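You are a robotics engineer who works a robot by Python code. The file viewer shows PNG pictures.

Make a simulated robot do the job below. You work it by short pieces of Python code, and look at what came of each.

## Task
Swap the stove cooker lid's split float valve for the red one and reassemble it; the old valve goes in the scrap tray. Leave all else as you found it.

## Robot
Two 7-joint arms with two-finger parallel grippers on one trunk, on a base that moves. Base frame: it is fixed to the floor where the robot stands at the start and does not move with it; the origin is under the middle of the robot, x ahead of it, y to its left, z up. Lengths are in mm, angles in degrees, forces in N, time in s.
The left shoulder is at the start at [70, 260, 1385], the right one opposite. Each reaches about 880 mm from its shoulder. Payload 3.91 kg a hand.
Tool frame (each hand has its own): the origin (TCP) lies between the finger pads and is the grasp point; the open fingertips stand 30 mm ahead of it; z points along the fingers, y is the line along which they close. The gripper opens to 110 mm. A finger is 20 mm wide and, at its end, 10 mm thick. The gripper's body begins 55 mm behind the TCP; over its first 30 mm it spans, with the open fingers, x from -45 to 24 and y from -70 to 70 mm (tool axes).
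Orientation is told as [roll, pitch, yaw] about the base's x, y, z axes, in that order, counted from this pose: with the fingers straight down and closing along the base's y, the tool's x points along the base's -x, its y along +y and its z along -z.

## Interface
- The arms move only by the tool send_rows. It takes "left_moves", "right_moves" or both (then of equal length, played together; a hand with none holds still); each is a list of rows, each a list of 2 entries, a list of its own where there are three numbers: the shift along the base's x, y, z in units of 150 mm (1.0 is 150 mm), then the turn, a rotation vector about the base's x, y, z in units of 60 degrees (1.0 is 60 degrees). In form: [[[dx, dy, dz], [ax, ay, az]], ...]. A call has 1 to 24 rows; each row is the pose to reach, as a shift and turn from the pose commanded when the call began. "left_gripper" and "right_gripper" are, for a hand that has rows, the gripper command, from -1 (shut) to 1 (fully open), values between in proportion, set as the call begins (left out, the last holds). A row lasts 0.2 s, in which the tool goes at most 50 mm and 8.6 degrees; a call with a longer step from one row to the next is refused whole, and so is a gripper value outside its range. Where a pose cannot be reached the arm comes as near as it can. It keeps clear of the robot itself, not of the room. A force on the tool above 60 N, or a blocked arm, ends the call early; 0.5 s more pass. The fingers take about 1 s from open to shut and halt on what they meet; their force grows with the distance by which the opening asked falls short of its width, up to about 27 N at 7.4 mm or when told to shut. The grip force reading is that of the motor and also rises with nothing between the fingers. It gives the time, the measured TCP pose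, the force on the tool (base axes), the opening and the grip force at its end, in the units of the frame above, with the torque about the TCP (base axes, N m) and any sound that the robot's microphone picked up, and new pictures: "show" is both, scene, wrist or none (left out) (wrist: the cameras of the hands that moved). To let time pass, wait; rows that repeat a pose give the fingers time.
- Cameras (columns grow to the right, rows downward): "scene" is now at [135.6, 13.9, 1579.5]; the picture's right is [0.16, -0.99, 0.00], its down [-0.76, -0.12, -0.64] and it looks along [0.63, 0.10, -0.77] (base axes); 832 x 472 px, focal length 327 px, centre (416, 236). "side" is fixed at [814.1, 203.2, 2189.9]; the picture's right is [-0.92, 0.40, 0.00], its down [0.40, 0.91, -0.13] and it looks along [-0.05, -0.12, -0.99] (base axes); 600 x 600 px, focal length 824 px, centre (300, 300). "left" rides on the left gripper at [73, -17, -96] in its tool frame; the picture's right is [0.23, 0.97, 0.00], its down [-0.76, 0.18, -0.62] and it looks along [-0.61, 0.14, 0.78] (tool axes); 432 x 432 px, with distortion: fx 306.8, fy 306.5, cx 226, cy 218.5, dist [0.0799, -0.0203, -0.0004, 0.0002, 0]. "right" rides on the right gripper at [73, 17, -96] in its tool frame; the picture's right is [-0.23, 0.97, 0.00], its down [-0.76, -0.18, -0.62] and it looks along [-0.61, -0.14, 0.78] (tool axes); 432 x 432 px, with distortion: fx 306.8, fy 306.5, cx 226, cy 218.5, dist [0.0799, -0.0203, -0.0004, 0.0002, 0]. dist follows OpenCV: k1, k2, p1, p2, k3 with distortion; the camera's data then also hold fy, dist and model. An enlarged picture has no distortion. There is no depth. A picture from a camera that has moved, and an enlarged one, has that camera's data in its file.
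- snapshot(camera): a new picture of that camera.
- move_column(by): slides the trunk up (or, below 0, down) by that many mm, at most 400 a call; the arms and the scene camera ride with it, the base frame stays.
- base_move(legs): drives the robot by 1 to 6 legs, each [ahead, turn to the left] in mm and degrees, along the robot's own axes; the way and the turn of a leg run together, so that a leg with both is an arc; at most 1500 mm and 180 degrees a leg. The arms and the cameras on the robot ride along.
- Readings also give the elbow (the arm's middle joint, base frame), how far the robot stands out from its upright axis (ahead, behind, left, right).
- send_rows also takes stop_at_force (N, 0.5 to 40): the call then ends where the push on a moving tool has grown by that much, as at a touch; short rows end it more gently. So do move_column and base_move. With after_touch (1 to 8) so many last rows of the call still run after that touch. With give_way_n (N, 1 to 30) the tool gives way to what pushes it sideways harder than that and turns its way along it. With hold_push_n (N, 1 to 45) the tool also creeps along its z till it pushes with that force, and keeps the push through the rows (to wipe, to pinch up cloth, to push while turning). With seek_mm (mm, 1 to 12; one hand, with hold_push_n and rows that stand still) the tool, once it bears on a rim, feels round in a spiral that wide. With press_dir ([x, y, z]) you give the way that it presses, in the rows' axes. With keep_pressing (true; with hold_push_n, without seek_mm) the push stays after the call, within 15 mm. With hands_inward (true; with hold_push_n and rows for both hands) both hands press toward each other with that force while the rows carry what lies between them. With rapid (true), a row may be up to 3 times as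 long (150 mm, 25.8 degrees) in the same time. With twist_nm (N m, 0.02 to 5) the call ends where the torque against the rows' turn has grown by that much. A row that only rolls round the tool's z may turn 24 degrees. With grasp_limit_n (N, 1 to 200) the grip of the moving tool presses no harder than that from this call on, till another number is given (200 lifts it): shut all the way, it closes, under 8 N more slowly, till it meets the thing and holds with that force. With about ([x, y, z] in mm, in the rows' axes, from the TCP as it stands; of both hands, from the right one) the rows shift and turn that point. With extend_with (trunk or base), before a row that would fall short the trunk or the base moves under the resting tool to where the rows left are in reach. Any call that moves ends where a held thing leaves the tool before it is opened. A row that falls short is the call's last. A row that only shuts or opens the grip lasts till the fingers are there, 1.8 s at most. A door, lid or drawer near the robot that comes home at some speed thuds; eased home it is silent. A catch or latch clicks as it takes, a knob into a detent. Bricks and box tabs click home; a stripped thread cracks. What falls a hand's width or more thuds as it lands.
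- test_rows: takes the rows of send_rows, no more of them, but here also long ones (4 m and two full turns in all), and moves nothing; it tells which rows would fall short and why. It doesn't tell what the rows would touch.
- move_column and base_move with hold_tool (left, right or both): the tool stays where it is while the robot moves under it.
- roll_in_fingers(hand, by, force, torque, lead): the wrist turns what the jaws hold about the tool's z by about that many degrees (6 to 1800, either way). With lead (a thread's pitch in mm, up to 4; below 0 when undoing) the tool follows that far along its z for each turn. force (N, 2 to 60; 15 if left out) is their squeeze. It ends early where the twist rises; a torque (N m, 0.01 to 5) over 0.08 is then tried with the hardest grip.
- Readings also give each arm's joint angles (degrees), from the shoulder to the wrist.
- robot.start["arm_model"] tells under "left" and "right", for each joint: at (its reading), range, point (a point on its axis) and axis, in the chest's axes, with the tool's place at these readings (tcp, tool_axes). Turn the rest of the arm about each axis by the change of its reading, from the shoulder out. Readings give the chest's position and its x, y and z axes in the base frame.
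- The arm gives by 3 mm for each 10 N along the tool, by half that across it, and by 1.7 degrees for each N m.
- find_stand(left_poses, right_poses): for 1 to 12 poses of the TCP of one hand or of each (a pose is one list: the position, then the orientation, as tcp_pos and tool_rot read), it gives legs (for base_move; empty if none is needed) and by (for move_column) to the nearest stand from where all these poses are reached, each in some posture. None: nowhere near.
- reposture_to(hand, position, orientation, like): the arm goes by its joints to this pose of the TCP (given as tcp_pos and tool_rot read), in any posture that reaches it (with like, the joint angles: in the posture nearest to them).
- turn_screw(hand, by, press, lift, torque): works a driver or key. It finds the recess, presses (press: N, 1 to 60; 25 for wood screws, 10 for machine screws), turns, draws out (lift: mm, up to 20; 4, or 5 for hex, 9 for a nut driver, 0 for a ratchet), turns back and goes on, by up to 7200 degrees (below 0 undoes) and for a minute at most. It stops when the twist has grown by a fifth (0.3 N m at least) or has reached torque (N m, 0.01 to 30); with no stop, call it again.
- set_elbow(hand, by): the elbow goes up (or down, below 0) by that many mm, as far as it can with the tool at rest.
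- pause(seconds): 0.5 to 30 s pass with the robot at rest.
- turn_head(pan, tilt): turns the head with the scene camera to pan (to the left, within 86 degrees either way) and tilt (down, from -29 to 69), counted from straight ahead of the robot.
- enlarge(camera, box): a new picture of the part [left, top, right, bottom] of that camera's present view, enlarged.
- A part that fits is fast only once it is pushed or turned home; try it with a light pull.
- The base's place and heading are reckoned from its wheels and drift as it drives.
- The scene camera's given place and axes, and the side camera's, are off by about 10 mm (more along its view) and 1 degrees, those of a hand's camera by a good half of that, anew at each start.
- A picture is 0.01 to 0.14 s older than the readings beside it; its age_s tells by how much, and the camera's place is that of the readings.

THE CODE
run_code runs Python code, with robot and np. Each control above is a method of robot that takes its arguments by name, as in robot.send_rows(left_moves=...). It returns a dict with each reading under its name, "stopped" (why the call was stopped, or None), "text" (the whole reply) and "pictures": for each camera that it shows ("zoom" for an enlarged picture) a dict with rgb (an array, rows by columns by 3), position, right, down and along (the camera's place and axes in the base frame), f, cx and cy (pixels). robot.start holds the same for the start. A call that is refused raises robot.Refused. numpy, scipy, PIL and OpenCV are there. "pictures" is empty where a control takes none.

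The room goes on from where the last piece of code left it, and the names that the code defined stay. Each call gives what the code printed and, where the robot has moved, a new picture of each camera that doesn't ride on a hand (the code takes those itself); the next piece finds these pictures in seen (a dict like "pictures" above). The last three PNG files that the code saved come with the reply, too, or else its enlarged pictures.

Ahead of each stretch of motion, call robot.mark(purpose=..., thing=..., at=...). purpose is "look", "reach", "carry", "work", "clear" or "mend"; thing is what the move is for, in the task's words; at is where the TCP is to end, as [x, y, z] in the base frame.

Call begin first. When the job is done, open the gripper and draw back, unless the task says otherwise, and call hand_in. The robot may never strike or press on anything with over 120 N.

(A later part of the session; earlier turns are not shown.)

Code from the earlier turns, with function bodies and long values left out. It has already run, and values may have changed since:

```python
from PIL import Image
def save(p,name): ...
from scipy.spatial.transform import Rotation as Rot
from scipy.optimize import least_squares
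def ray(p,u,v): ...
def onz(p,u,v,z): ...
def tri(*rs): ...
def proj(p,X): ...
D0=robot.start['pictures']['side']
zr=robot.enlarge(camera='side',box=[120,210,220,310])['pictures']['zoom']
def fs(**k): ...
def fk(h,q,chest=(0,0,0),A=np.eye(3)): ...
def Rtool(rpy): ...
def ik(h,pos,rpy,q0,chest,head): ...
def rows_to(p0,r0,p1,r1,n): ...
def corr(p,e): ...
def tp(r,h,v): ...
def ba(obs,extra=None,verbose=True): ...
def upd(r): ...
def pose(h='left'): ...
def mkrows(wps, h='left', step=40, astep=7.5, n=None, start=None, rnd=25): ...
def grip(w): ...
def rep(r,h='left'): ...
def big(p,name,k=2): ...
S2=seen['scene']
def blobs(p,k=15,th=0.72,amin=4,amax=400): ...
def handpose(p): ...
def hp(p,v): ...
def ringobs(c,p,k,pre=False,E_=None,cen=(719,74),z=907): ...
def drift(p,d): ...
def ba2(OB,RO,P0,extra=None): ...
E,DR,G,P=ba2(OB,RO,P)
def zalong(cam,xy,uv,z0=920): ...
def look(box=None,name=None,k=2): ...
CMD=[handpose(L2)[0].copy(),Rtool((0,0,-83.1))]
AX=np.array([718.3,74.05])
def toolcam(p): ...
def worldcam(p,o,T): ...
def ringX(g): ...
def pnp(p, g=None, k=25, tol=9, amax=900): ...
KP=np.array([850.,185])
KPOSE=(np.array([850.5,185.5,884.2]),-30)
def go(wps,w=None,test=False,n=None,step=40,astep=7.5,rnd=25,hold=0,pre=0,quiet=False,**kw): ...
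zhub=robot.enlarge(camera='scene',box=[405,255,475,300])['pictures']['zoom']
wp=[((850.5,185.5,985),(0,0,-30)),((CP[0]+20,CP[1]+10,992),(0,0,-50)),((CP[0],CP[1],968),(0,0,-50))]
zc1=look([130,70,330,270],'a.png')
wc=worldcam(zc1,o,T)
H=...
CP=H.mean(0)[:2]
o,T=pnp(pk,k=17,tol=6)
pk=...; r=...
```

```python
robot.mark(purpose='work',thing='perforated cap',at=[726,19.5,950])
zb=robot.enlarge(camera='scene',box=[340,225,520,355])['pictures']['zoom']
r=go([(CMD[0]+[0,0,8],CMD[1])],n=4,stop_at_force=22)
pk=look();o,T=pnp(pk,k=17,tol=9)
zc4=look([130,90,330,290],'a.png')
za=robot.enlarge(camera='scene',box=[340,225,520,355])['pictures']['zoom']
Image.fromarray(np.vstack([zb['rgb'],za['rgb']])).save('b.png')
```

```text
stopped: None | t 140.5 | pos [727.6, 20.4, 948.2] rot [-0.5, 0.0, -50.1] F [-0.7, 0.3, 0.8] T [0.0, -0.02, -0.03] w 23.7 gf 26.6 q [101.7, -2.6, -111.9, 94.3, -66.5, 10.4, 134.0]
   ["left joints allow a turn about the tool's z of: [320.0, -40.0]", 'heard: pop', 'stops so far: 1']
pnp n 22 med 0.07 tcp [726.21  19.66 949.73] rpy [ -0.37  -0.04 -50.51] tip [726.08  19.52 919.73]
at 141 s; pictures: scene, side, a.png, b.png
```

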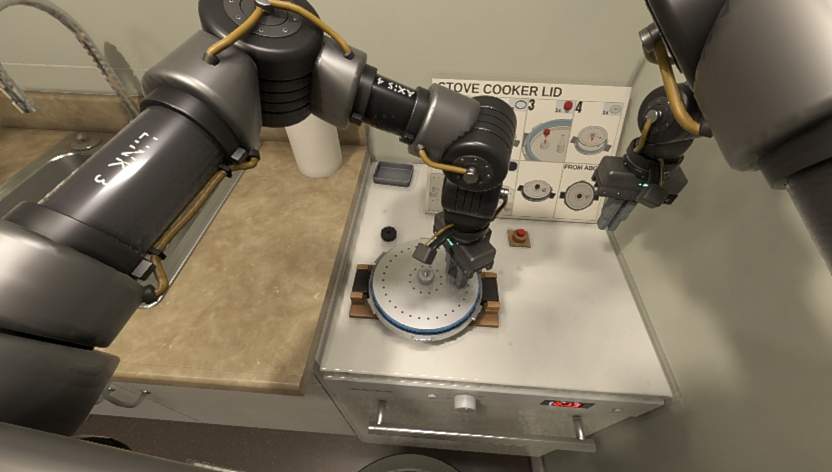

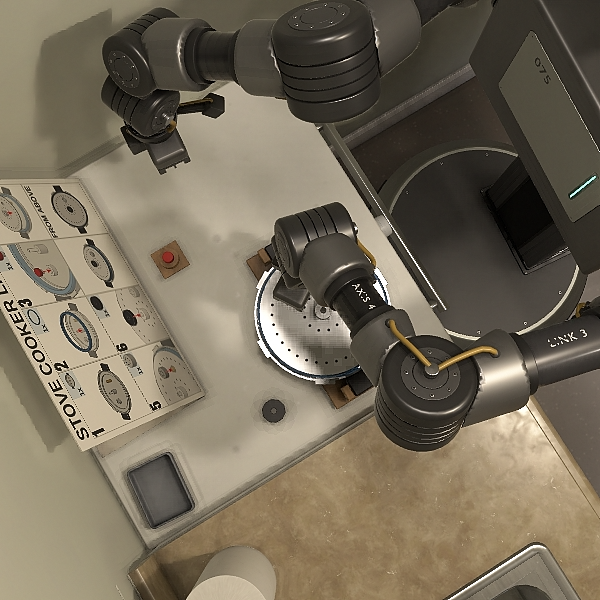

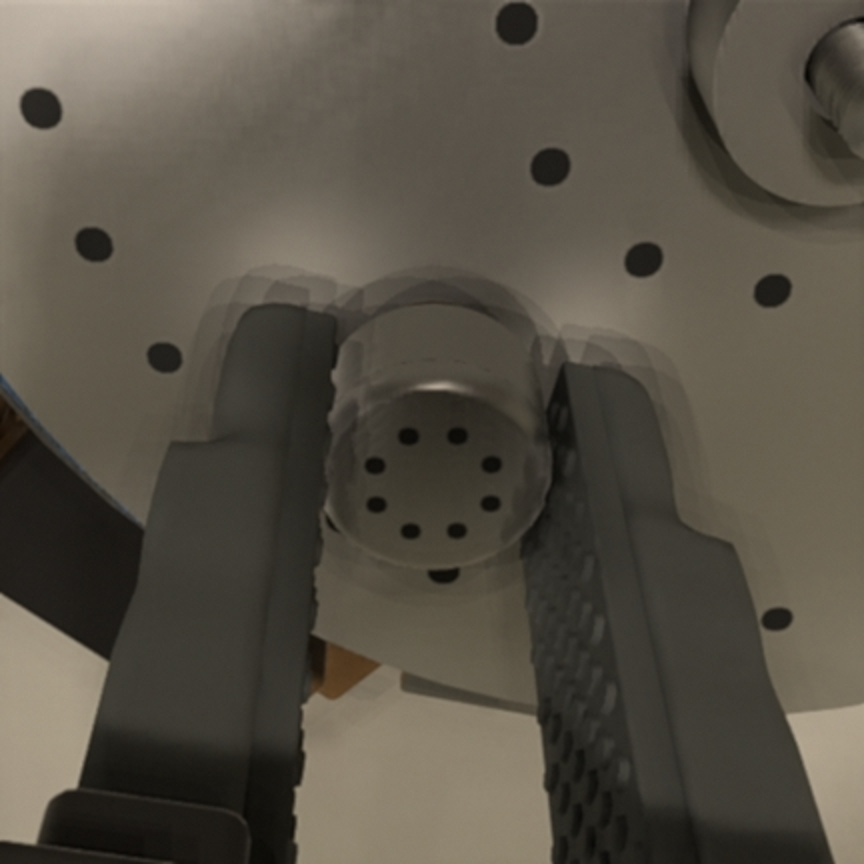

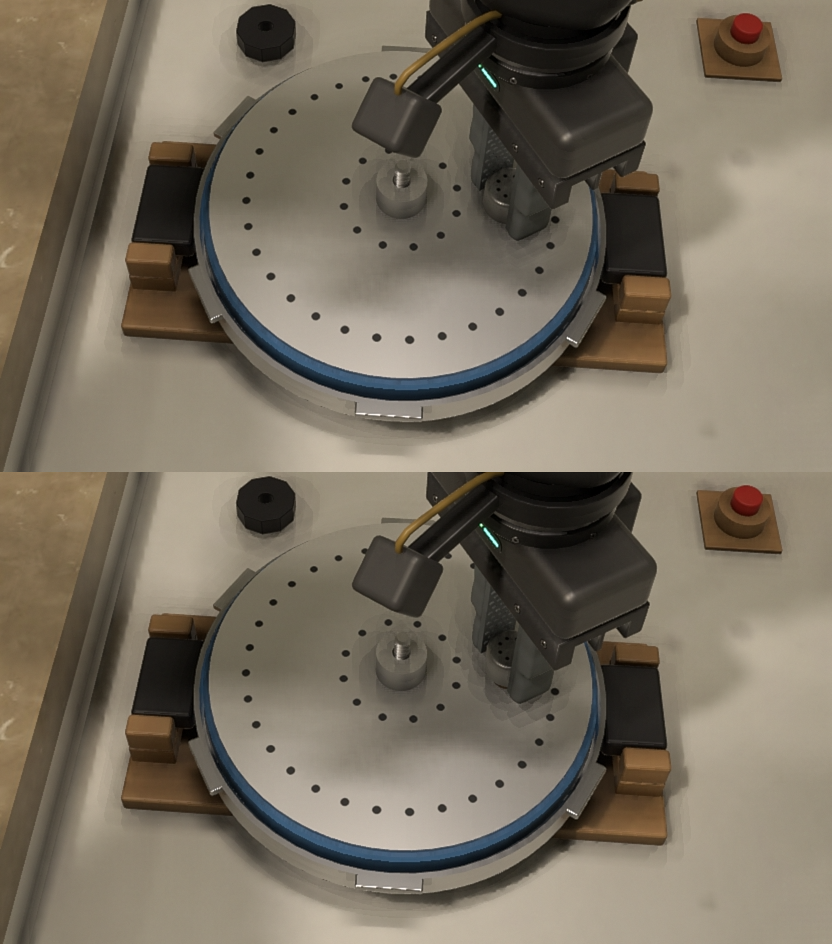

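```python
CK=np.array([875.,85])
CMD[0]=np.array([726.4,19.9,949.5]);CMD[1]=Rtool((0,0,-50))
wp=[((726.4,19.9,985),(0,0,-50)),((CK[0],CK[1],975),(0,0,-50)),((CK[0],CK[1],890),(0,0,-50))]
go(wp,test=True)
robot.mark(purpose='carry',thing='perforated cap',at=[875,85,885])
r=go(wp,rnd=20,step=36)
if r['stopped'] is None:
    r=go([((CK[0],CK[1],880),(0,0,-50))],n=5,stop_at_force=3)
    zc5=look([130,90,330,290],'a.png');print(handpose(zc5)[0])
    zs5=robot.enlarge(camera='scene',box=[380,215,490,305])['pictures']['zoom'];save(zs5,'b.png')
    zv=robot.enlarge(camera='scene',box=[405,255,475,300])['pictures']['zoom'];save(zv,'c.png')
```

```text
8 every row is in reach
stopped: None | t 142.8 | pos [874.7, 85.6, 888.7] rot [-0.5, 0.0, -50.1] F [-0.9, -0.1, -0.1] T [0.03, -0.01, -0.06] w 23.7 gf 26.9 q [93.3, -6.7, -126.0, 52.2, -61.6, 24.6, 101.3]
   ["left joints allow a turn about the tool's z of: [290.0, -90.0]", 'stops so far: 1']
stopped: stopped in row 5 (left hand): the force on the tool changed by as much as was asked; the commanded pose now lies on the row's line, as far along as the tool got | t 144.6 | pos [875.6, 86.6, 880.8] rot [-0.5, 0.0, -50.1] F [-0.2, 0.0, 0.6] T [-0.01, 0.03, -0.02] w 23.7 gf 27.4 q [92.4, -7.0, -126.4, 51.0, -61.2, 24.5, 100.9]
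   ["left joints allow a turn about the tool's z of: [290.0, -90.0]", 'stops so far: 1', "stopped in row 5 (left hand): the force on the tool changed by as much as was asked; the commanded pose now lies on the row's line, as far along as the tool got"]
[876.71  85.48 881.82]
at 145 s; pictures: scene, side, a.png, b.png, c.png
```

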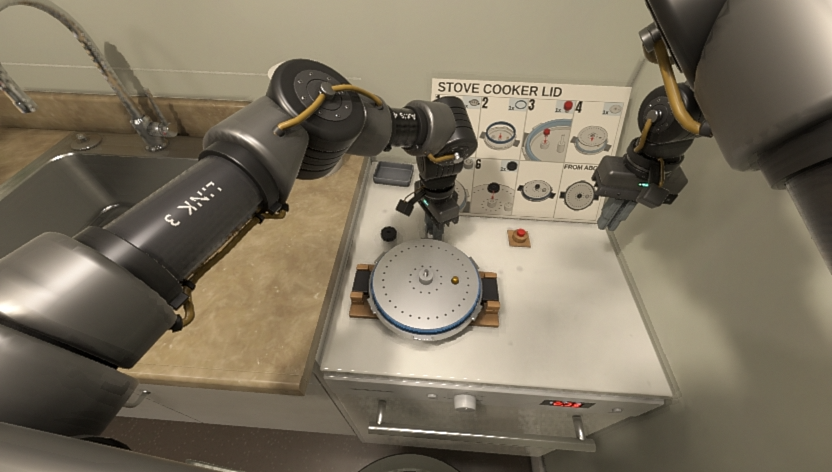

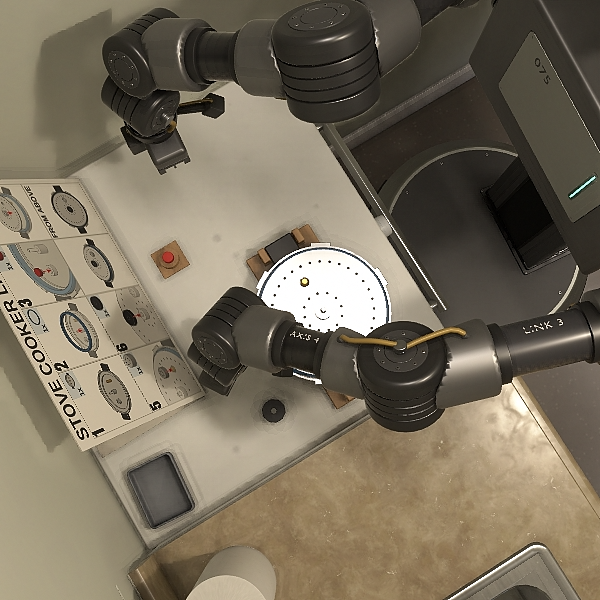

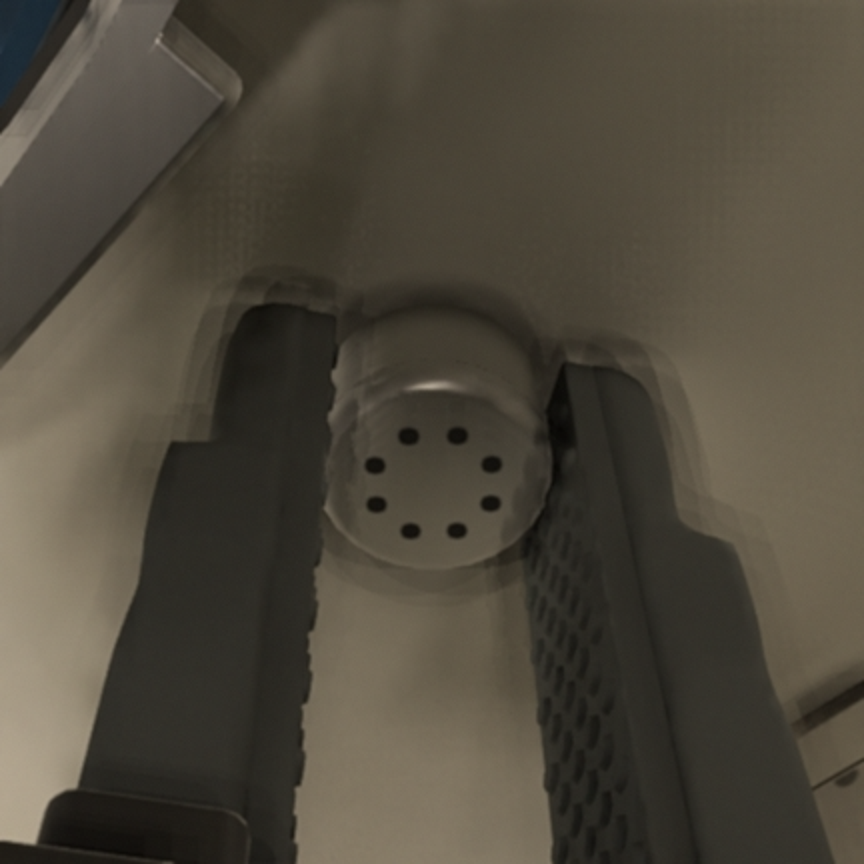

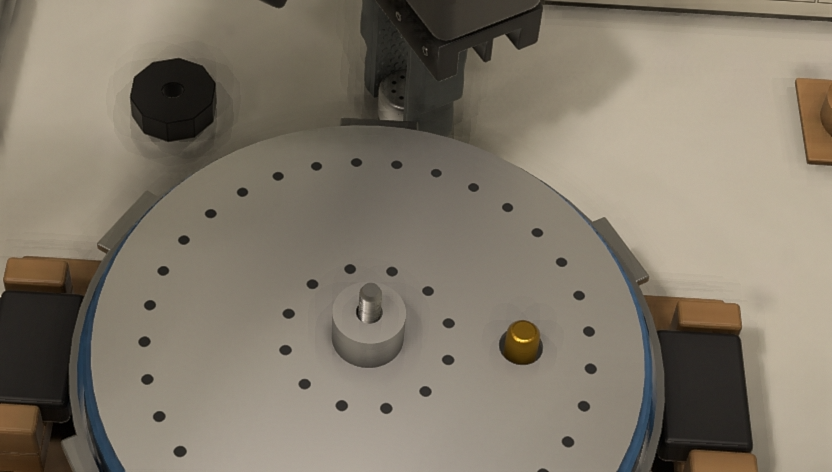

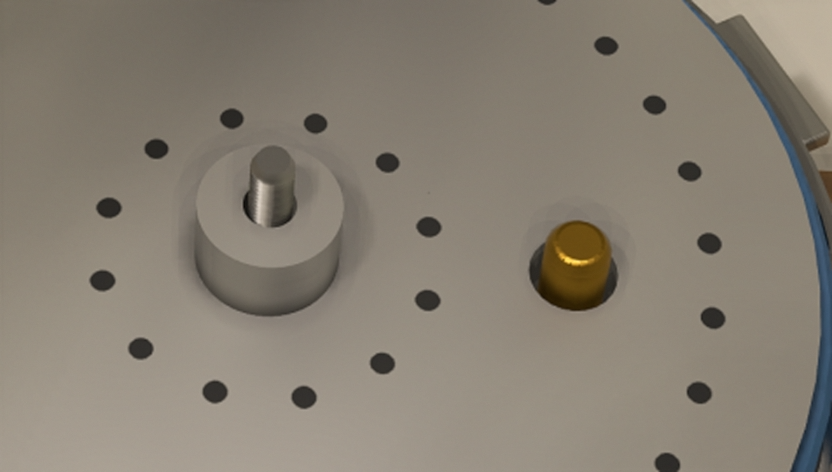

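```python
def fitcam(p,c,k=25,tol=14,amax=1500,g=None):
    X=ringX(G if g is None else g);b=blobs(p,k,amax=amax)+.5;q=corr(p,E[c])
    pr=proj(q,X);d=np.linalg.norm(pr[:,None]-b[None],axis=2);j=d.argmin(1);ok=d.min(1)<tol
    s=least_squares(lambda x:np.r_[((proj(corr(q,x),X[ok])-b[j[ok]])/.5).ravel(),x[:3]/1.5,x[3:]/.15],np.zeros(6),loss='cauchy')
    print('fitcam',ok.sum(),s.x,np.median(np.abs(s.fun[:-6])*.5).round(2));return corr(q,s.x)
cv_=fitcam(zv,'scene',k=35,tol=25)
zh=zalong(cv_,AX,(270,206));zst=zalong(cv_,AX,(272.5,163));zp=zalong(cv_,CP,(578,241))
print('hub top',zh,'stud top',zst,'pipe top',zp)
dia=lambda a,b,z:np.linalg.norm(onz(cv_,*a,z)-onz(cv_,*b,z))
print('hub',dia((196,205),(344,208),zh),'bore',dia((243,205),(297,206),zh),'stud',dia((250,170),(295,170),zst-2),'pipe',dia((545,246),(611,247),zp-2),'hole',dia((529,270),(618,272),908.3),onz(cv_,573.5,271,908.3))
print('counter',tri(ray(corr(seen['scene'],E['scene']),302,388),ray(corr(D0,E['side']),497,341)))
sc=corr(seen['scene'],E['scene'])
print('counter right edge',onz(sc,302,388,912),onz(sc,352,190,912),'sink',onz(corr(S2,E['scene']),160,306,912),onz(corr(S2,E['scene']),262,143,912))
CPOSE=(np.array([875.8,85.8,881.3]),-50)
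CMD[0]=CPOSE[0].copy();CMD[1]=Rtool((0,0,-50))
robot.mark(purpose='reach',thing='cover plate',at=[718.3,74,941.5])
wp=[((875.8,85.8,980),(0,0,-50)),((AX[0]+15,AX[1],990),(0,0,-70)),((AX[0],AX[1],975),(0,0,-70))]
r=go(wp,w=38,pre=2,rnd=22,step=38)
pk=look();o,T=pnp(pk,k=17,tol=6)
zh1=look([130,70,330,270],'a.png')
```

```text
fitcam 18 [-0.99  0.12 -0.37 -0.02  0.16  0.24] 0.07
hub top 923.6402076720224 stud top 937.0338160502268 pipe top 918.4054325564373
hub 26.095435016416538 bore 9.523534695326383 stud 7.823463935344706 pipe 11.714870490149583 hole 15.95010443479891 [726.28  19.5  908.3 ]
counter (array([489.4 , 221.96, 905.25]), [2.2716616110897245, 2.271661611089753])
counter right edge [489.32 217.58 912.  ] [921.9  290.66 912.  ] sink [561.47 515.21 912.  ] [1047.1   590.48  912.  ]
stopped: None | t 147.3 | pos [718.5, 74.6, 973.7] rot [-0.3, 0.0, -70.1] F [0.4, -1.1, -0.5] T [-0.01, -0.01, -0.01] w 37.7 gf 0.0 q [105.6, 5.5, -111.7, 104.3, -66.6, 10.3, 115.4]
   ["left joints allow a turn about the tool's z of: [300.0, -60.0]", 'stops so far: 1']
pnp n 33 med 0.04 tcp [718.1   73.67 975.35] rpy [ -0.09  -0.06 -70.39] tip [718.06  73.63 945.35]
at 147 s; pictures: scene, side, a.png
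```

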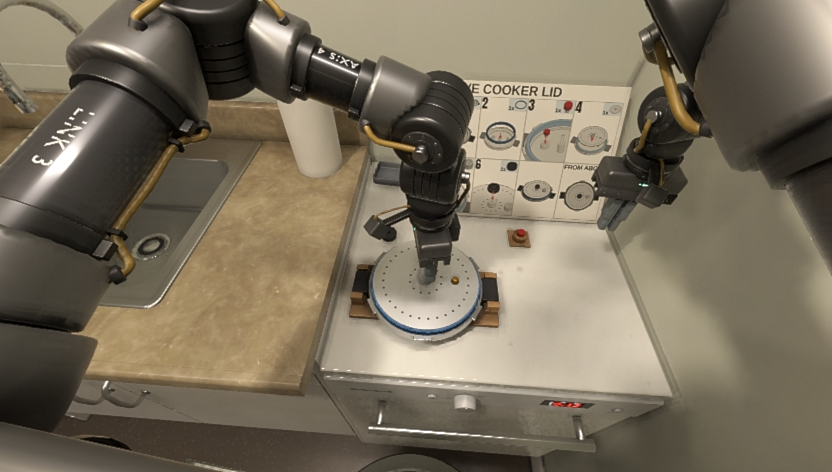

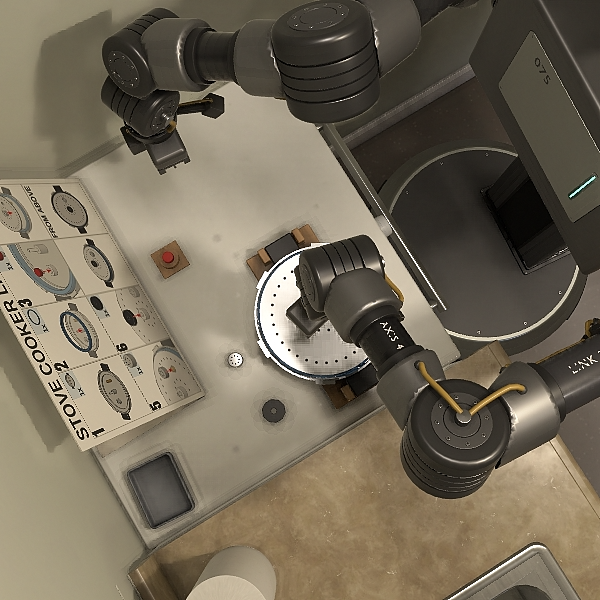

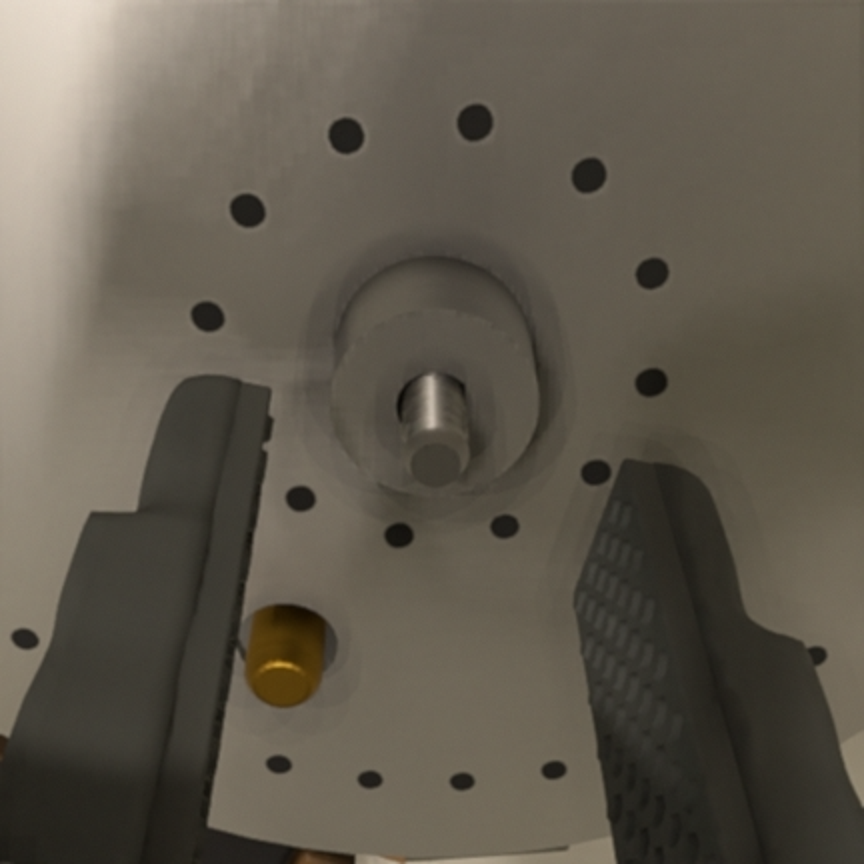

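```python
wc=worldcam(zh1,o,T)
print('stud top',tri(ray(wc,436/2,464/2),ray(cv_,272.5,163)),'pipe top',tri(ray(wc,284.5/2,685/2),ray(cv_,578,241)),'hub top',tri(ray(wc,435/2,403/2),ray(cv_,270,206)))
STUD=tri(ray(wc,436/2,464/2),ray(cv_,272.5,163))[0];PIPE=tri(ray(wc,284.5/2,685/2),ray(cv_,578,241))[0]
CMD[0],CMD[1]=o.copy(),T.copy()
r=go([((AX[0],AX[1],941),(0,0,-86))],n=4)
pk=look();o,T=pnp(pk,k=17,tol=6)
print('off',o[:2]+T[:2,2]*22-AX)
if np.linalg.norm(o[:2]+T[:2,2]*22-AX)<1.3:
    r=upd(robot.send_rows(left_moves=[[[0,0,0],[0,0,0]]],left_gripper=-1));rep(r)
    pk_plate=look();op,Tp=pnp(pk_plate,k=17,tol=6);read_plate=pose()
    zh2=look([130,90,330,290],'a.png')
    robot.mark(purpose='carry',thing='cover plate',at=[718.3,74,985])
    r=go([(CMD[0]+[0,0,44],CMD[1])],n=7,stop_at_force=12)
    pk=look();pnp(pk,k=17,tol=60)
    zh3=look([130,90,330,290],'b.png')
    za=robot.enlarge(camera='scene',box=[340,215,520,355])['pictures']['zoom'];save(za,'c.png')
```

```text
stud top (array([718.24,  73.84, 937.42]), [0.16989021127363937, 0.16989021127357182]) pipe top (array([726.26,  19.7 , 918.07]), [0.008464933475028202, 0.008464933475327988]) hub top (array([718.33,  74.01, 923.37]), [0.15867650005851786, 0.15867650005847922])
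stopped: None | t 148.5 | pos [719.1, 74.3, 941.0] rot [-0.2, 0.1, -85.5] F [0.8, 1.0, 0.2] T [0.0, -0.01, 0.01] w 37.7 gf 0.0 q [102.7, 4.5, -115.1, 102.7, -63.9, 7.5, 99.2]
   ["left joints allow a turn about the tool's z of: [280.0, -70.0]", 'stops so far: 1']
pnp n 31 med 0.05 tcp [718.43  73.88 941.75] rpy [ -0.25   0.06 -85.75] tip [718.29  73.91 911.75]
off [ 0.03 -0.15]
stopped: None | t 149.3 | pos [719.1, 74.4, 940.8] rot [-0.4, 0.0, -85.4] F [-0.9, -1.2, 0.6] T [0.0, 0.0, -0.01] w 24.8 gf 26.5 q [102.6, 4.5, -115.1, 102.7, -63.9, 7.5, 99.2]
   ["left joints allow a turn about the tool's z of: [280.0, -70.0]", 'stops so far: 1']
pnp n 32 med 0.06 tcp [718.46  74.01 941.5 ] rpy [ -0.25   0.03 -85.71] tip [718.33  74.02 911.5 ]
stopped: None | t 151.6 | pos [718.5, 75.0, 984.1] rot [-0.3, 0.1, -85.4] F [0.7, 0.0, -3.3] T [0.0, -0.01, -0.02] w 24.8 gf 26.9 q [107.6, 5.3, -112.7, 104.7, -65.4, 12.1, 100.6]
   ["left joints allow a turn about the tool's z of: [280.0, -70.0]", 'stops so far: 1']
pnp n 39 med 13.43 tcp [717.69  73.57 980.05] rpy [ -0.13  -1.92 -86.13] tip [717.69  72.56 950.07]
at 152 s; pictures: scene, side, a.png, b.png, c.png
```

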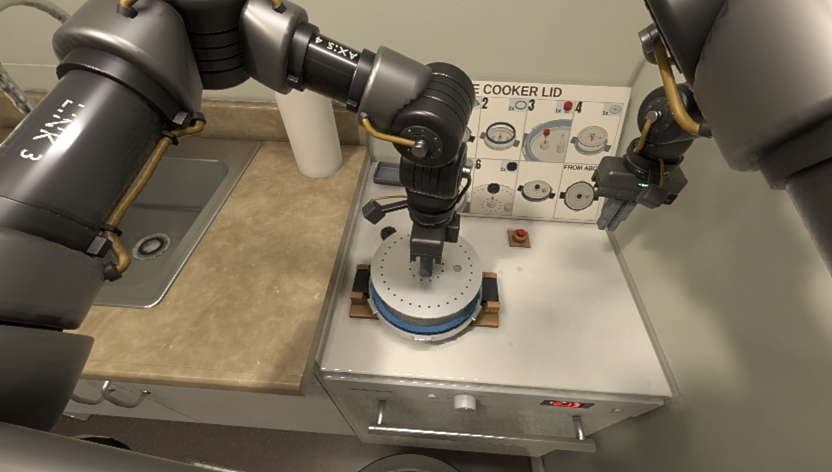

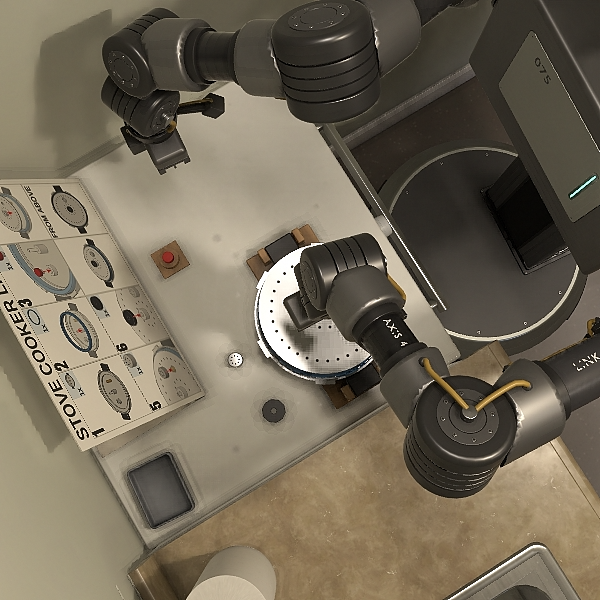

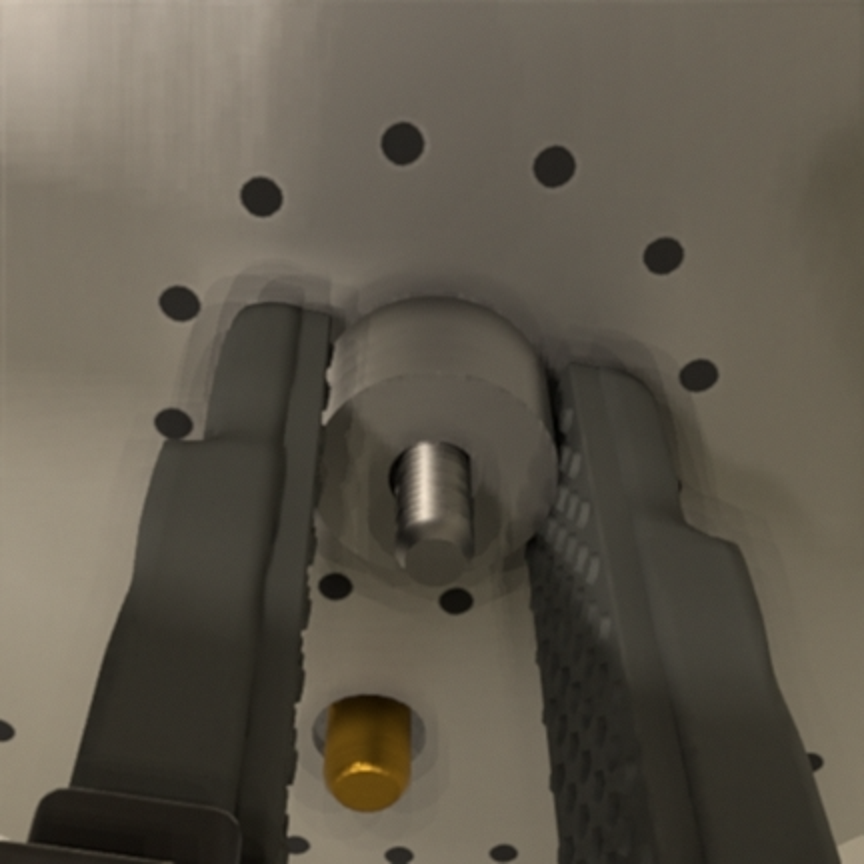

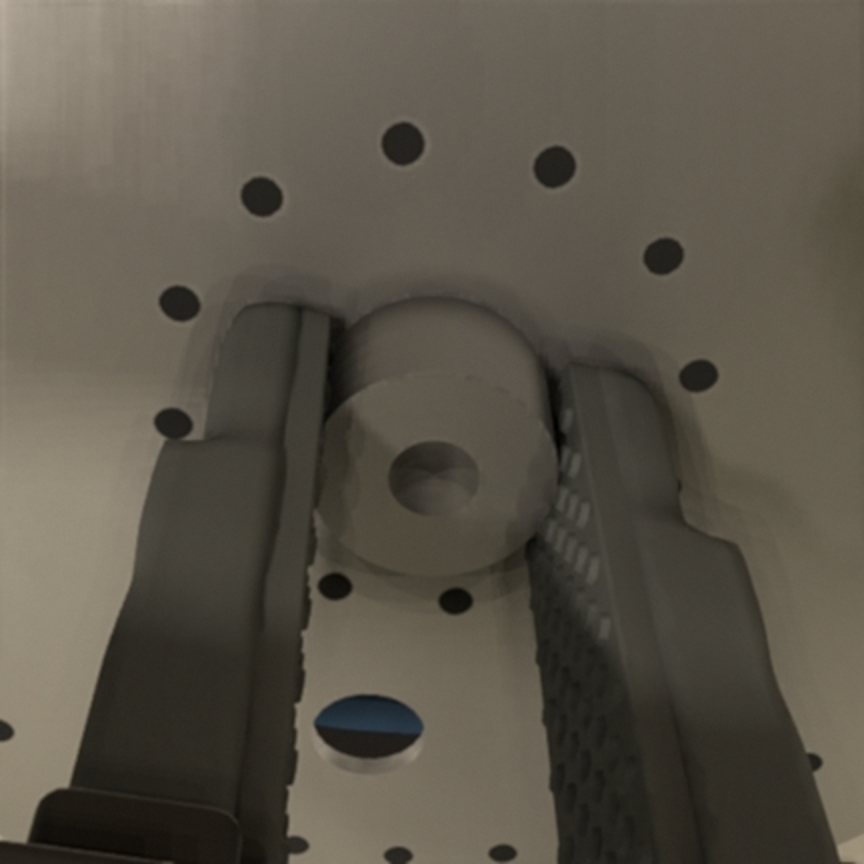

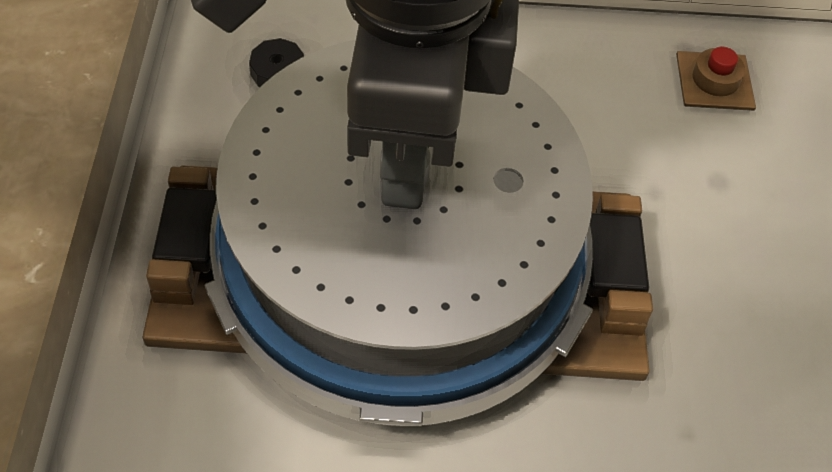

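```python
PK=np.array([690.,393])
CMD[0]=np.array([718.4,74.0,985.3]);CMD[1]=Rtool((0,0,-86))
wp=[((716,100,998),(0,0,-86)),((PK[0],PK[1],992),(0,0,-86)),((PK[0],PK[1],955),(0,0,-86))]
go(wp,test=True)
robot.mark(purpose='carry',thing='cover plate',at=[690,393,945])
r=go(wp,rnd=25,step=36)
if r['stopped'] is None:
    r=go([((PK[0],PK[1],935),(0,0,-86))],n=9,stop_at_force=3)
    zh4=look([130,90,330,290],'a.png');print(handpose(zh4)[0])
    zlid_s=robot.enlarge(camera='scene',box=[365,235,490,335])['pictures']['zoom'];save(zlid_s,'b.png')
    zlid_d=robot.enlarge(camera='side',box=[245,235,405,395])['pictures']['zoom'];save(zlid_d,'c.png')
```

```text
10 every row is in reach
stopped: None | t 154.2 | pos [690.3, 393.2, 953.3] rot [-0.3, 0.1, -85.4] F [-0.1, -0.4, -3.1] T [-0.03, 0.05, 0.02] w 24.8 gf 26.5 q [112.0, 50.2, -127.5, 116.2, -66.1, 4.1, 64.3]
   ["left joints allow a turn about the tool's z of: [230.0, -110.0]", 'stops so far: 1']
stopped: stopped in row 5 (left hand): the force on the tool changed by as much as was asked; the commanded pose now lies on the row's line, as far along as the tool got | t 155.7 | pos [690.8, 395.2, 948.1] rot [-0.3, 0.1, -85.4] F [0.5, -0.7, -1.0] T [-0.01, -0.01, 0.01] w 24.5 gf 26.5 q [111.0, 50.4, -127.2, 115.9, -66.0, 3.4, 64.0]
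   ["left joints allow a turn about the tool's z of: [230.0, -110.0]", 'stops so far: 1', "stopped in row 5 (left hand): the force on the tool changed by as much as was asked; the commanded pose now lies on the row's line, as far along as the tool got"]
[690.4  393.96 948.28]
at 156 s; pictures: scene, side, a.png, b.png, c.png
```

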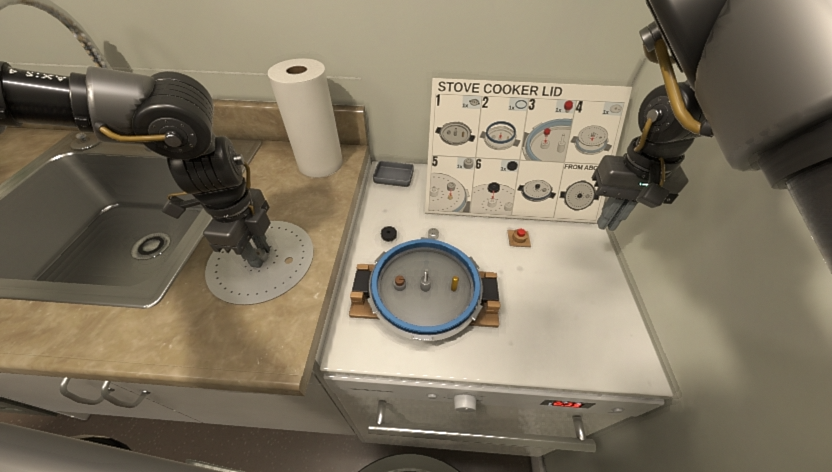

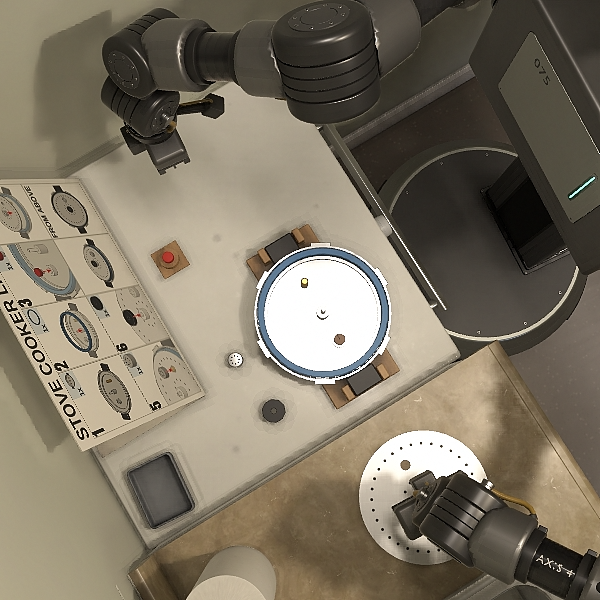

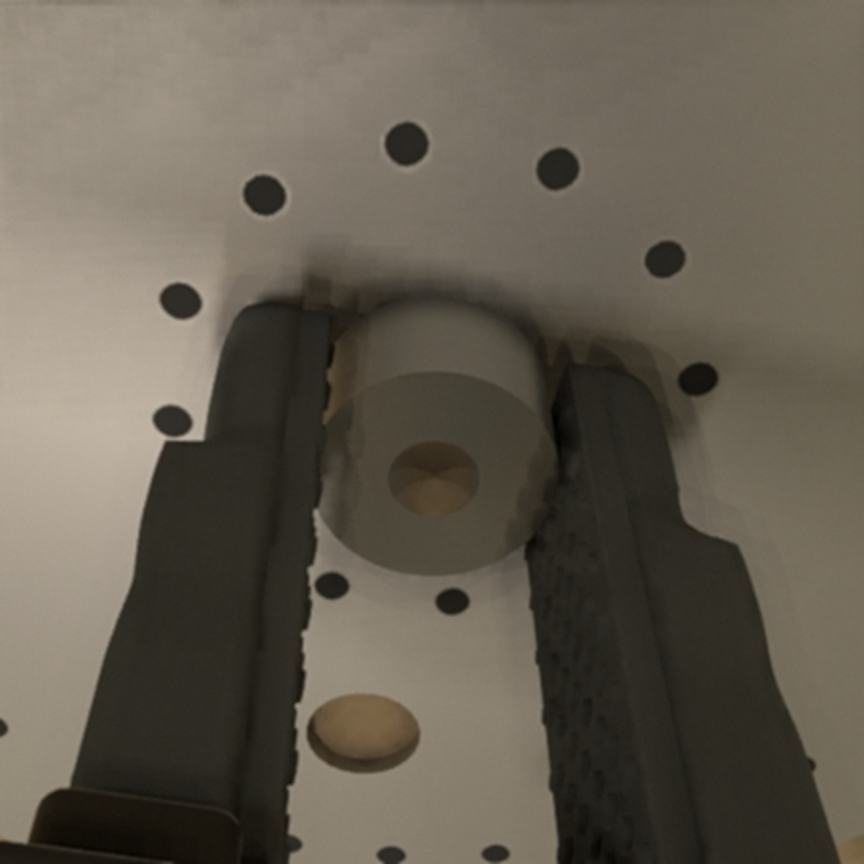

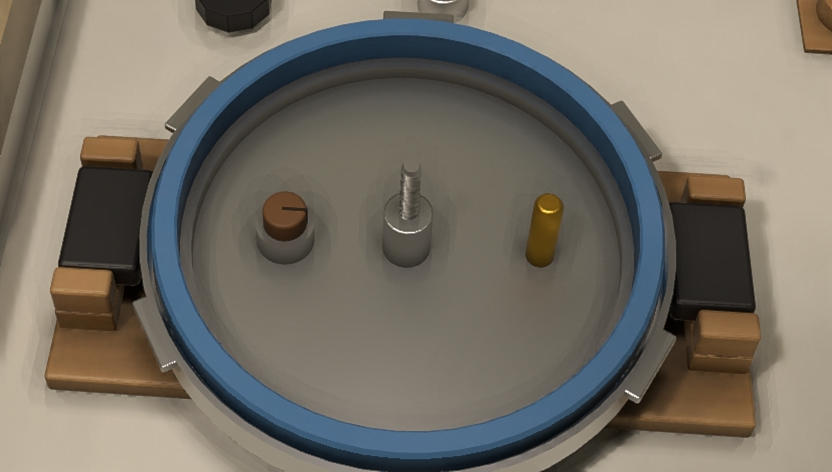

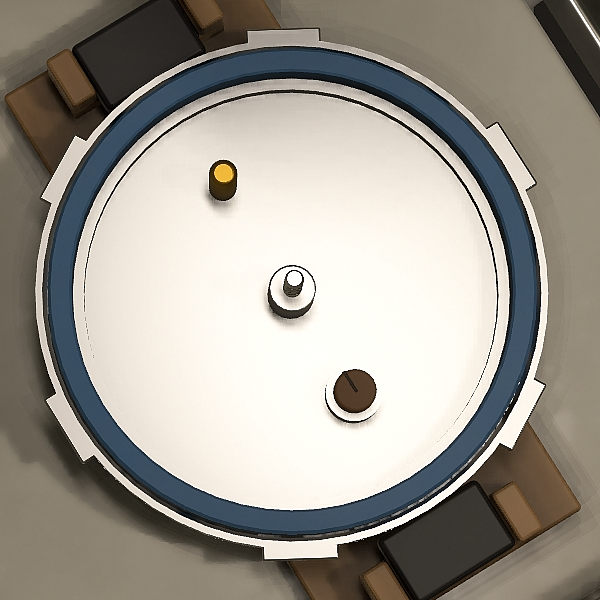

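```python
PPOSE=(np.array([690.5,394.2,948.2]),-86)
zv_s=robot.enlarge(camera='scene',box=[385,260,465,305])['pictures']['zoom'];save(zv_s,'a.png')
zv_d=robot.enlarge(camera='side',box=[290,270,370,350])['pictures']['zoom'];save(zv_d,'b.png')
zr_s=robot.enlarge(camera='scene',box=[490,220,550,254])['pictures']['zoom'];save(zr_s,'c.png')
```

```text
at 156 s; pictures: a.png, b.png, c.png
```

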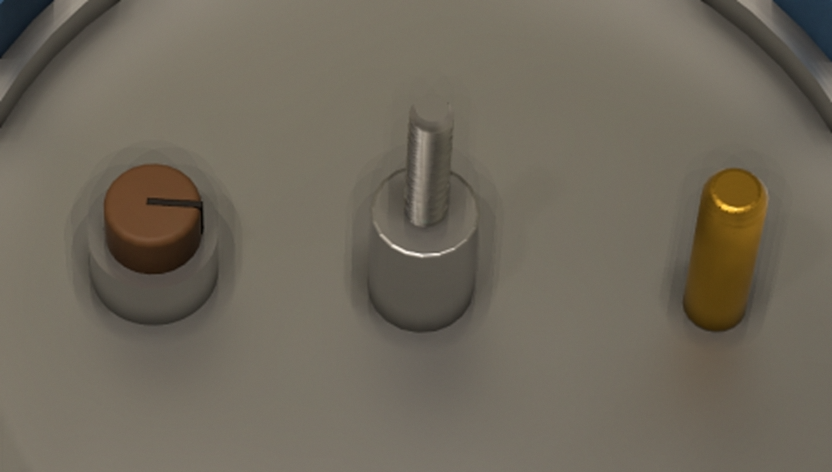

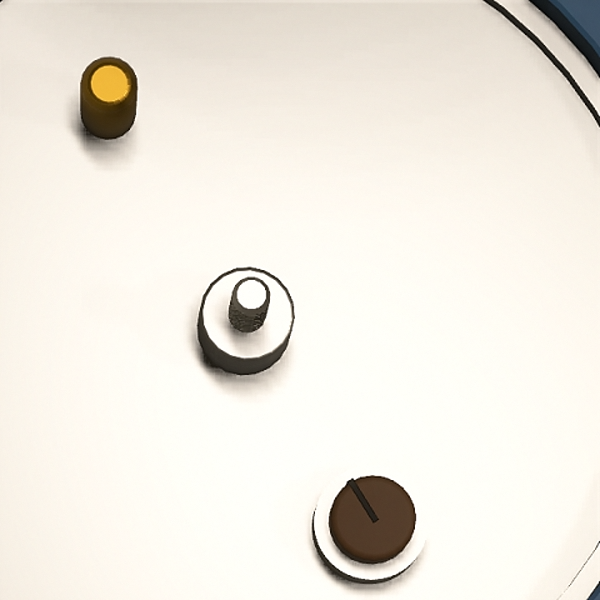

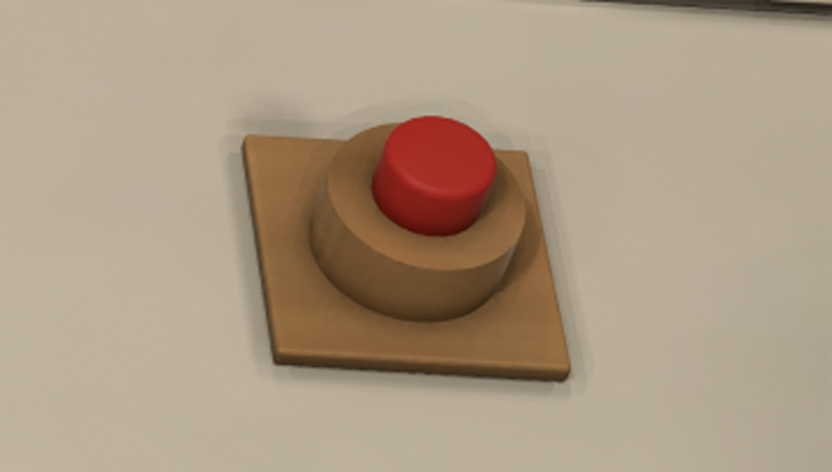

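```python
def anchor(cam,pairs):
    s=least_squares(lambda x:np.r_[np.concatenate([(proj(corr(cam,x),X)-uv)/1. for X,uv in pairs]),x[:3]/1.,x[3:]/.08],np.zeros(6))
    print('anchor',s.x,s.fun[:-6]);return corr(cam,s.x)
cs=anchor(corr(zv_s,E['scene']),[(STUD,(431,109)),(PIPE,(736,187))])
cd=anchor(drift(corr(zv_d,E['side']),DR),[(STUD,(251,293)),(PIPE,(110.5,83))])
OV,e=tri(ray(cs,152.5,200),ray(cd,373,517));print('old top',OV,e,'rel',OV[:2]-AX,np.linalg.norm(OV[:2]-AX))
def circ(cam,c,r,z): 
    a=np.radians(np.arange(0,360,3));return proj(cam,np.c_[c[0]+r*np.cos(a),c[1]+r*np.sin(a),np.full(120,z)])
def low(cam,c,r,v,z0): return least_squares(lambda z:circ(cam,c,r,z[0])[:,1].max()-v,[z0]).x[0]
d=np.linalg.norm(onz(cs,104,205,OV[2]-1)-onz(cs,201,205,OV[2]-1));ds=np.linalg.norm(onz(cs,88,245,OV[2]-11)-onz(cs,219,245,OV[2]-11))
print('head dia',d,'seat dia',ds,'head bottom',low(cs,OV,d/2-.3,274,890),'seat bottom',low(cs,OV,ds/2,324,880),'post top',zalong(cs,AX,(425,211)),'floor',low(cs,AX,10,331,880))
cr=corr(zr_s,E['scene']);cr['position']=cr['position']+(cs['position']-corr(zv_s,E['scene'])['position'])
RV,e=tri(ray(cr,440,155),ray(drift(corr(zr,E['side']),DR),288,283));print('red top',RV,e,P['red'])
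dr=np.linalg.norm(onz(cr,384,155,RV[2]-1)-onz(cr,496,163,RV[2]-1));db=np.linalg.norm(onz(cr,328,188,RV[2]-11)-onz(cr,526,205,RV[2]-11))
print('dia',dr,db,'head bottom',low(cr,RV,dr/2-.3,236,865),'boss top',low(cr,RV,db/2,270,865),'boss bottom',low(cr,RV,db/2,321,865))
cl=anchor(drift(corr(zlid_d,E['side']),DR),[(STUD,(294,278)),(PIPE,(223.5,173))])
print('gasket inner/outer',np.linalg.norm(onz(cl,74,300,905)-onz(cl,512,295,905))/2,np.linalg.norm(onz(cl,50,300,905)-onz(cl,536,295,905))/2)
ztray=robot.enlarge(camera='scene',box=[355,145,445,200])['pictures']['zoom'];save(ztray,'a.png')
ztrd=robot.enlarge(camera='side',box=[100,425,220,545])['pictures']['zoom']
```

```text
anchor [ 0.33  0.39  0.33 -0.03  0.01  0.04] [ 1.02 -0.74 -0.99  0.82]
anchor [ 0.1   0.05 -0.14 -0.    0.   -0.01] [ 0.74  0.32 -0.73 -0.31]
old top [711.24 123.32 902.09] [0.16260518097435142, 0.1626051809743119] rel [-7.06 49.27] 49.77532673457328
head dia 17.72652126463951 seat dia 24.17706523178503 head bottom 890.5594149207574 seat bottom 878.7602708427653 post top 904.3123569502668 floor 878.9713093320122
red top [ 911.15 -110.16  876.14] [0.2159353063429932, 0.21593530634298014] [ 911.36 -110.31  874.98]
dia 18.06396257080398 32.214944983426975 head bottom 866.0529211872617 boss top 866.2462930258168 boss bottom 853.1082843529672
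anchor [ 0.09  0.01 -0.03 -0.    0.01 -0.  ] [ 0.27  0.16 -0.24 -0.16]
gasket inner/outer 91.62808836883619 101.66783045971849
at 156 s; pictures: a.png
```

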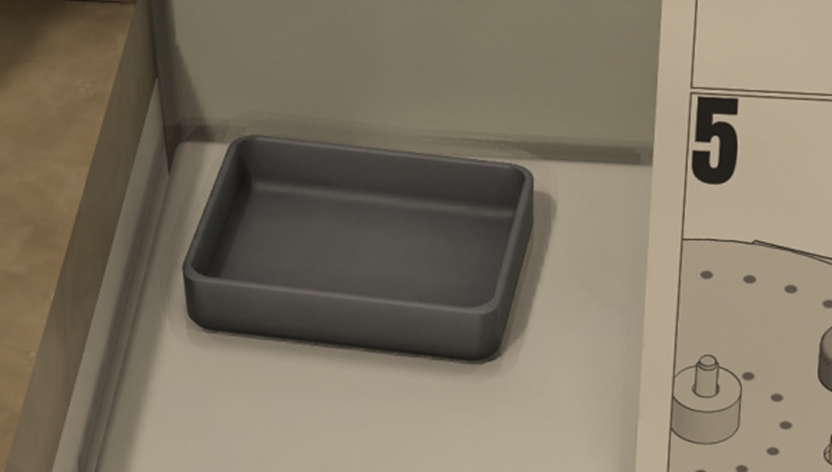

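```python
def vgrasp(top,tilt,yaw,clear=0.9,back=4.6,hh=11.):
    T=Rtool((0,-tilt,yaw));fw=np.array([np.cos(np.radians(yaw)),np.sin(np.radians(yaw)),0])
    corner=np.array(top,float)-[0,0,hh-clear]-fw*back
    return corner-T@np.array([9.5,0,30]),T
CMD[0]=PPOSE[0].copy();CMD[1]=Rtool((0,0,-86))
ct=corr(ztray,E['scene']);ctd=drift(corr(ztrd,E['side']),DR)
for a,b in (((190,274),(473,420)),((498,313),(350,135)),((533,168),(135,232)),((235,136),(258,520))): print('tray rim',tri(ray(ct,*a),ray(ctd,*b)))
def longtest(wps):
    rows=[[((np.array(p)-CMD[0])/150).tolist(),(np.degrees(Rot.from_matrix((Rtool(T) if np.ndim(T)==1 else T)@CMD[1].T).as_rotvec())/60).tolist()] for p,T in wps]
    return robot.test_rows(left_moves=rows)['text']
for tl in (20,23,25,28):
    po,To=vgrasp(OV,tl,-82);pr_,Tr=vgrasp(RV,tl,-35)
    print(tl,po,pr_,longtest([(po+[0,0,70],To),(po,To),(po+[0,0,60],To),(pr_+[-15,10,70],Tr),(pr_+[0,0,25],Tr),(pr_,Tr),(pr_+[5,-3,0],Tr)]))
for tl in (25,30,35):
    T=Rtool((0,-tl,0));p=np.array([1058,228,866.])-T[:,2]*26
    print(tl,p,longtest([(po+[0,0,70],To),(p+[-60,0,60],T),(p+[0,0,30],T),(p,T)]))
```

```text
tray rim (array([1024.53,  274.  ,  870.95]), [1.433070607999403, 1.433070607999428])
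tray rim (array([1026.46,  177.45,  872.1 ]), [1.5667497952788527, 1.5667497952789757])
tray rim (array([1099.24,  180.4 ,  871.66]), [0.4527677518559032, 0.45276775185587237])
tray rim (array([1096.93,  278.1 ,  869.47]), [1.1947243388600952, 1.1947243388600892])
20 [710.41 129.2  923.43] [ 906.29 -106.76  897.48] left hand would fall short: row 5, 6, 7 (row 5: joint 2 at its end (1 is at the shoulder); short by 14.0 mm and 0.0 degrees; no clear posture reaches the last pose from here; it does with the base 100.0 mm ahead and 0.0 to the left; it does with the tool turned by [2.0, -14.0, 4.0] degrees about the base axes; with extend_with the robot looks for a place from which the rows are in reach)
23 [710.18 130.83 923.32] [ 904.94 -105.81  897.37] every row is in reach
25 [710.03 131.91 923.19] [ 904.05 -105.19  897.25] every row is in reach
28 [709.8  133.52 922.94] [ 902.72 -104.25  896.99] every row is in reach
25 [1047.01  228.    889.56] every row is in reach
30 [1045.    228.    888.52] every row is in reach
35 [1043.09  228.    887.3 ] every row is in reach
at 156 s; pictures: scene, side
```

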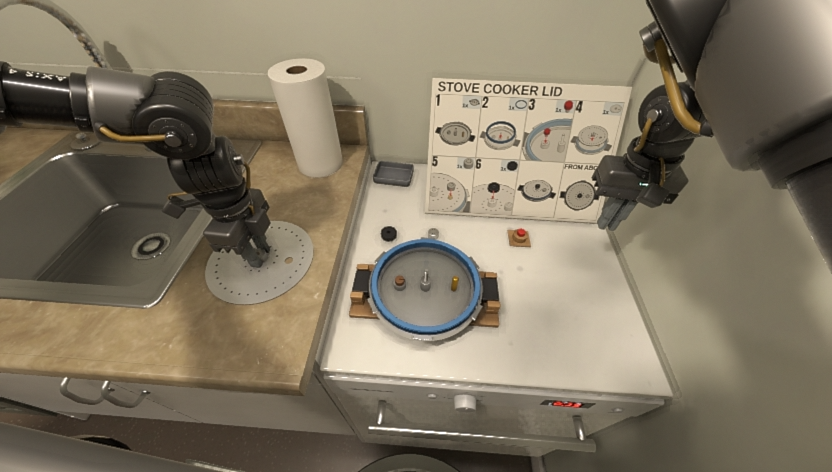

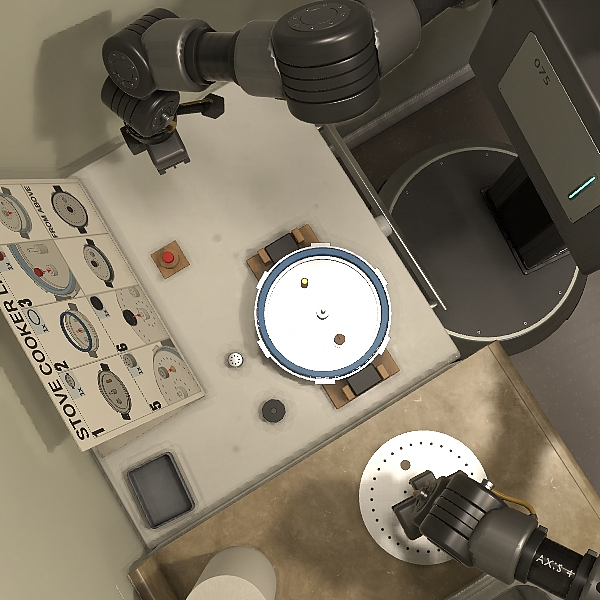

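```python
po,To=vgrasp(OV,25,-82)
robot.mark(purpose='reach',thing='split float valve',at=po.round().tolist())
wp=[((690.5,394.2,992),(0,0,-86)),(po+[0,12,62],To),(po+[0,0,22],To)]
r=go(wp,w=34,pre=2,rnd=22,step=38)
zo1=look([120,70,340,290],'a.png');print(handpose(zo1)[0],po+[0,0,22])
pk=look(None,'b.png')
```

```text
stopped: None | t 158.8 | pos [709.4, 132.0, 947.4] rot [-0.6, -24.8, -81.7] F [0.1, -0.4, -0.1] T [-0.01, 0.02, 0.02] w 33.8 gf 0.0 q [97.4, 31.5, -112.2, 117.4, -46.1, -1.8, 89.0]
   ["left joints allow a turn about the tool's z of: [260.0, -80.0]", 'stops so far: 1']
[709.77 131.08 947.18] [710.03 131.91 945.19]
at 159 s; pictures: scene, side, a.png, b.png
```

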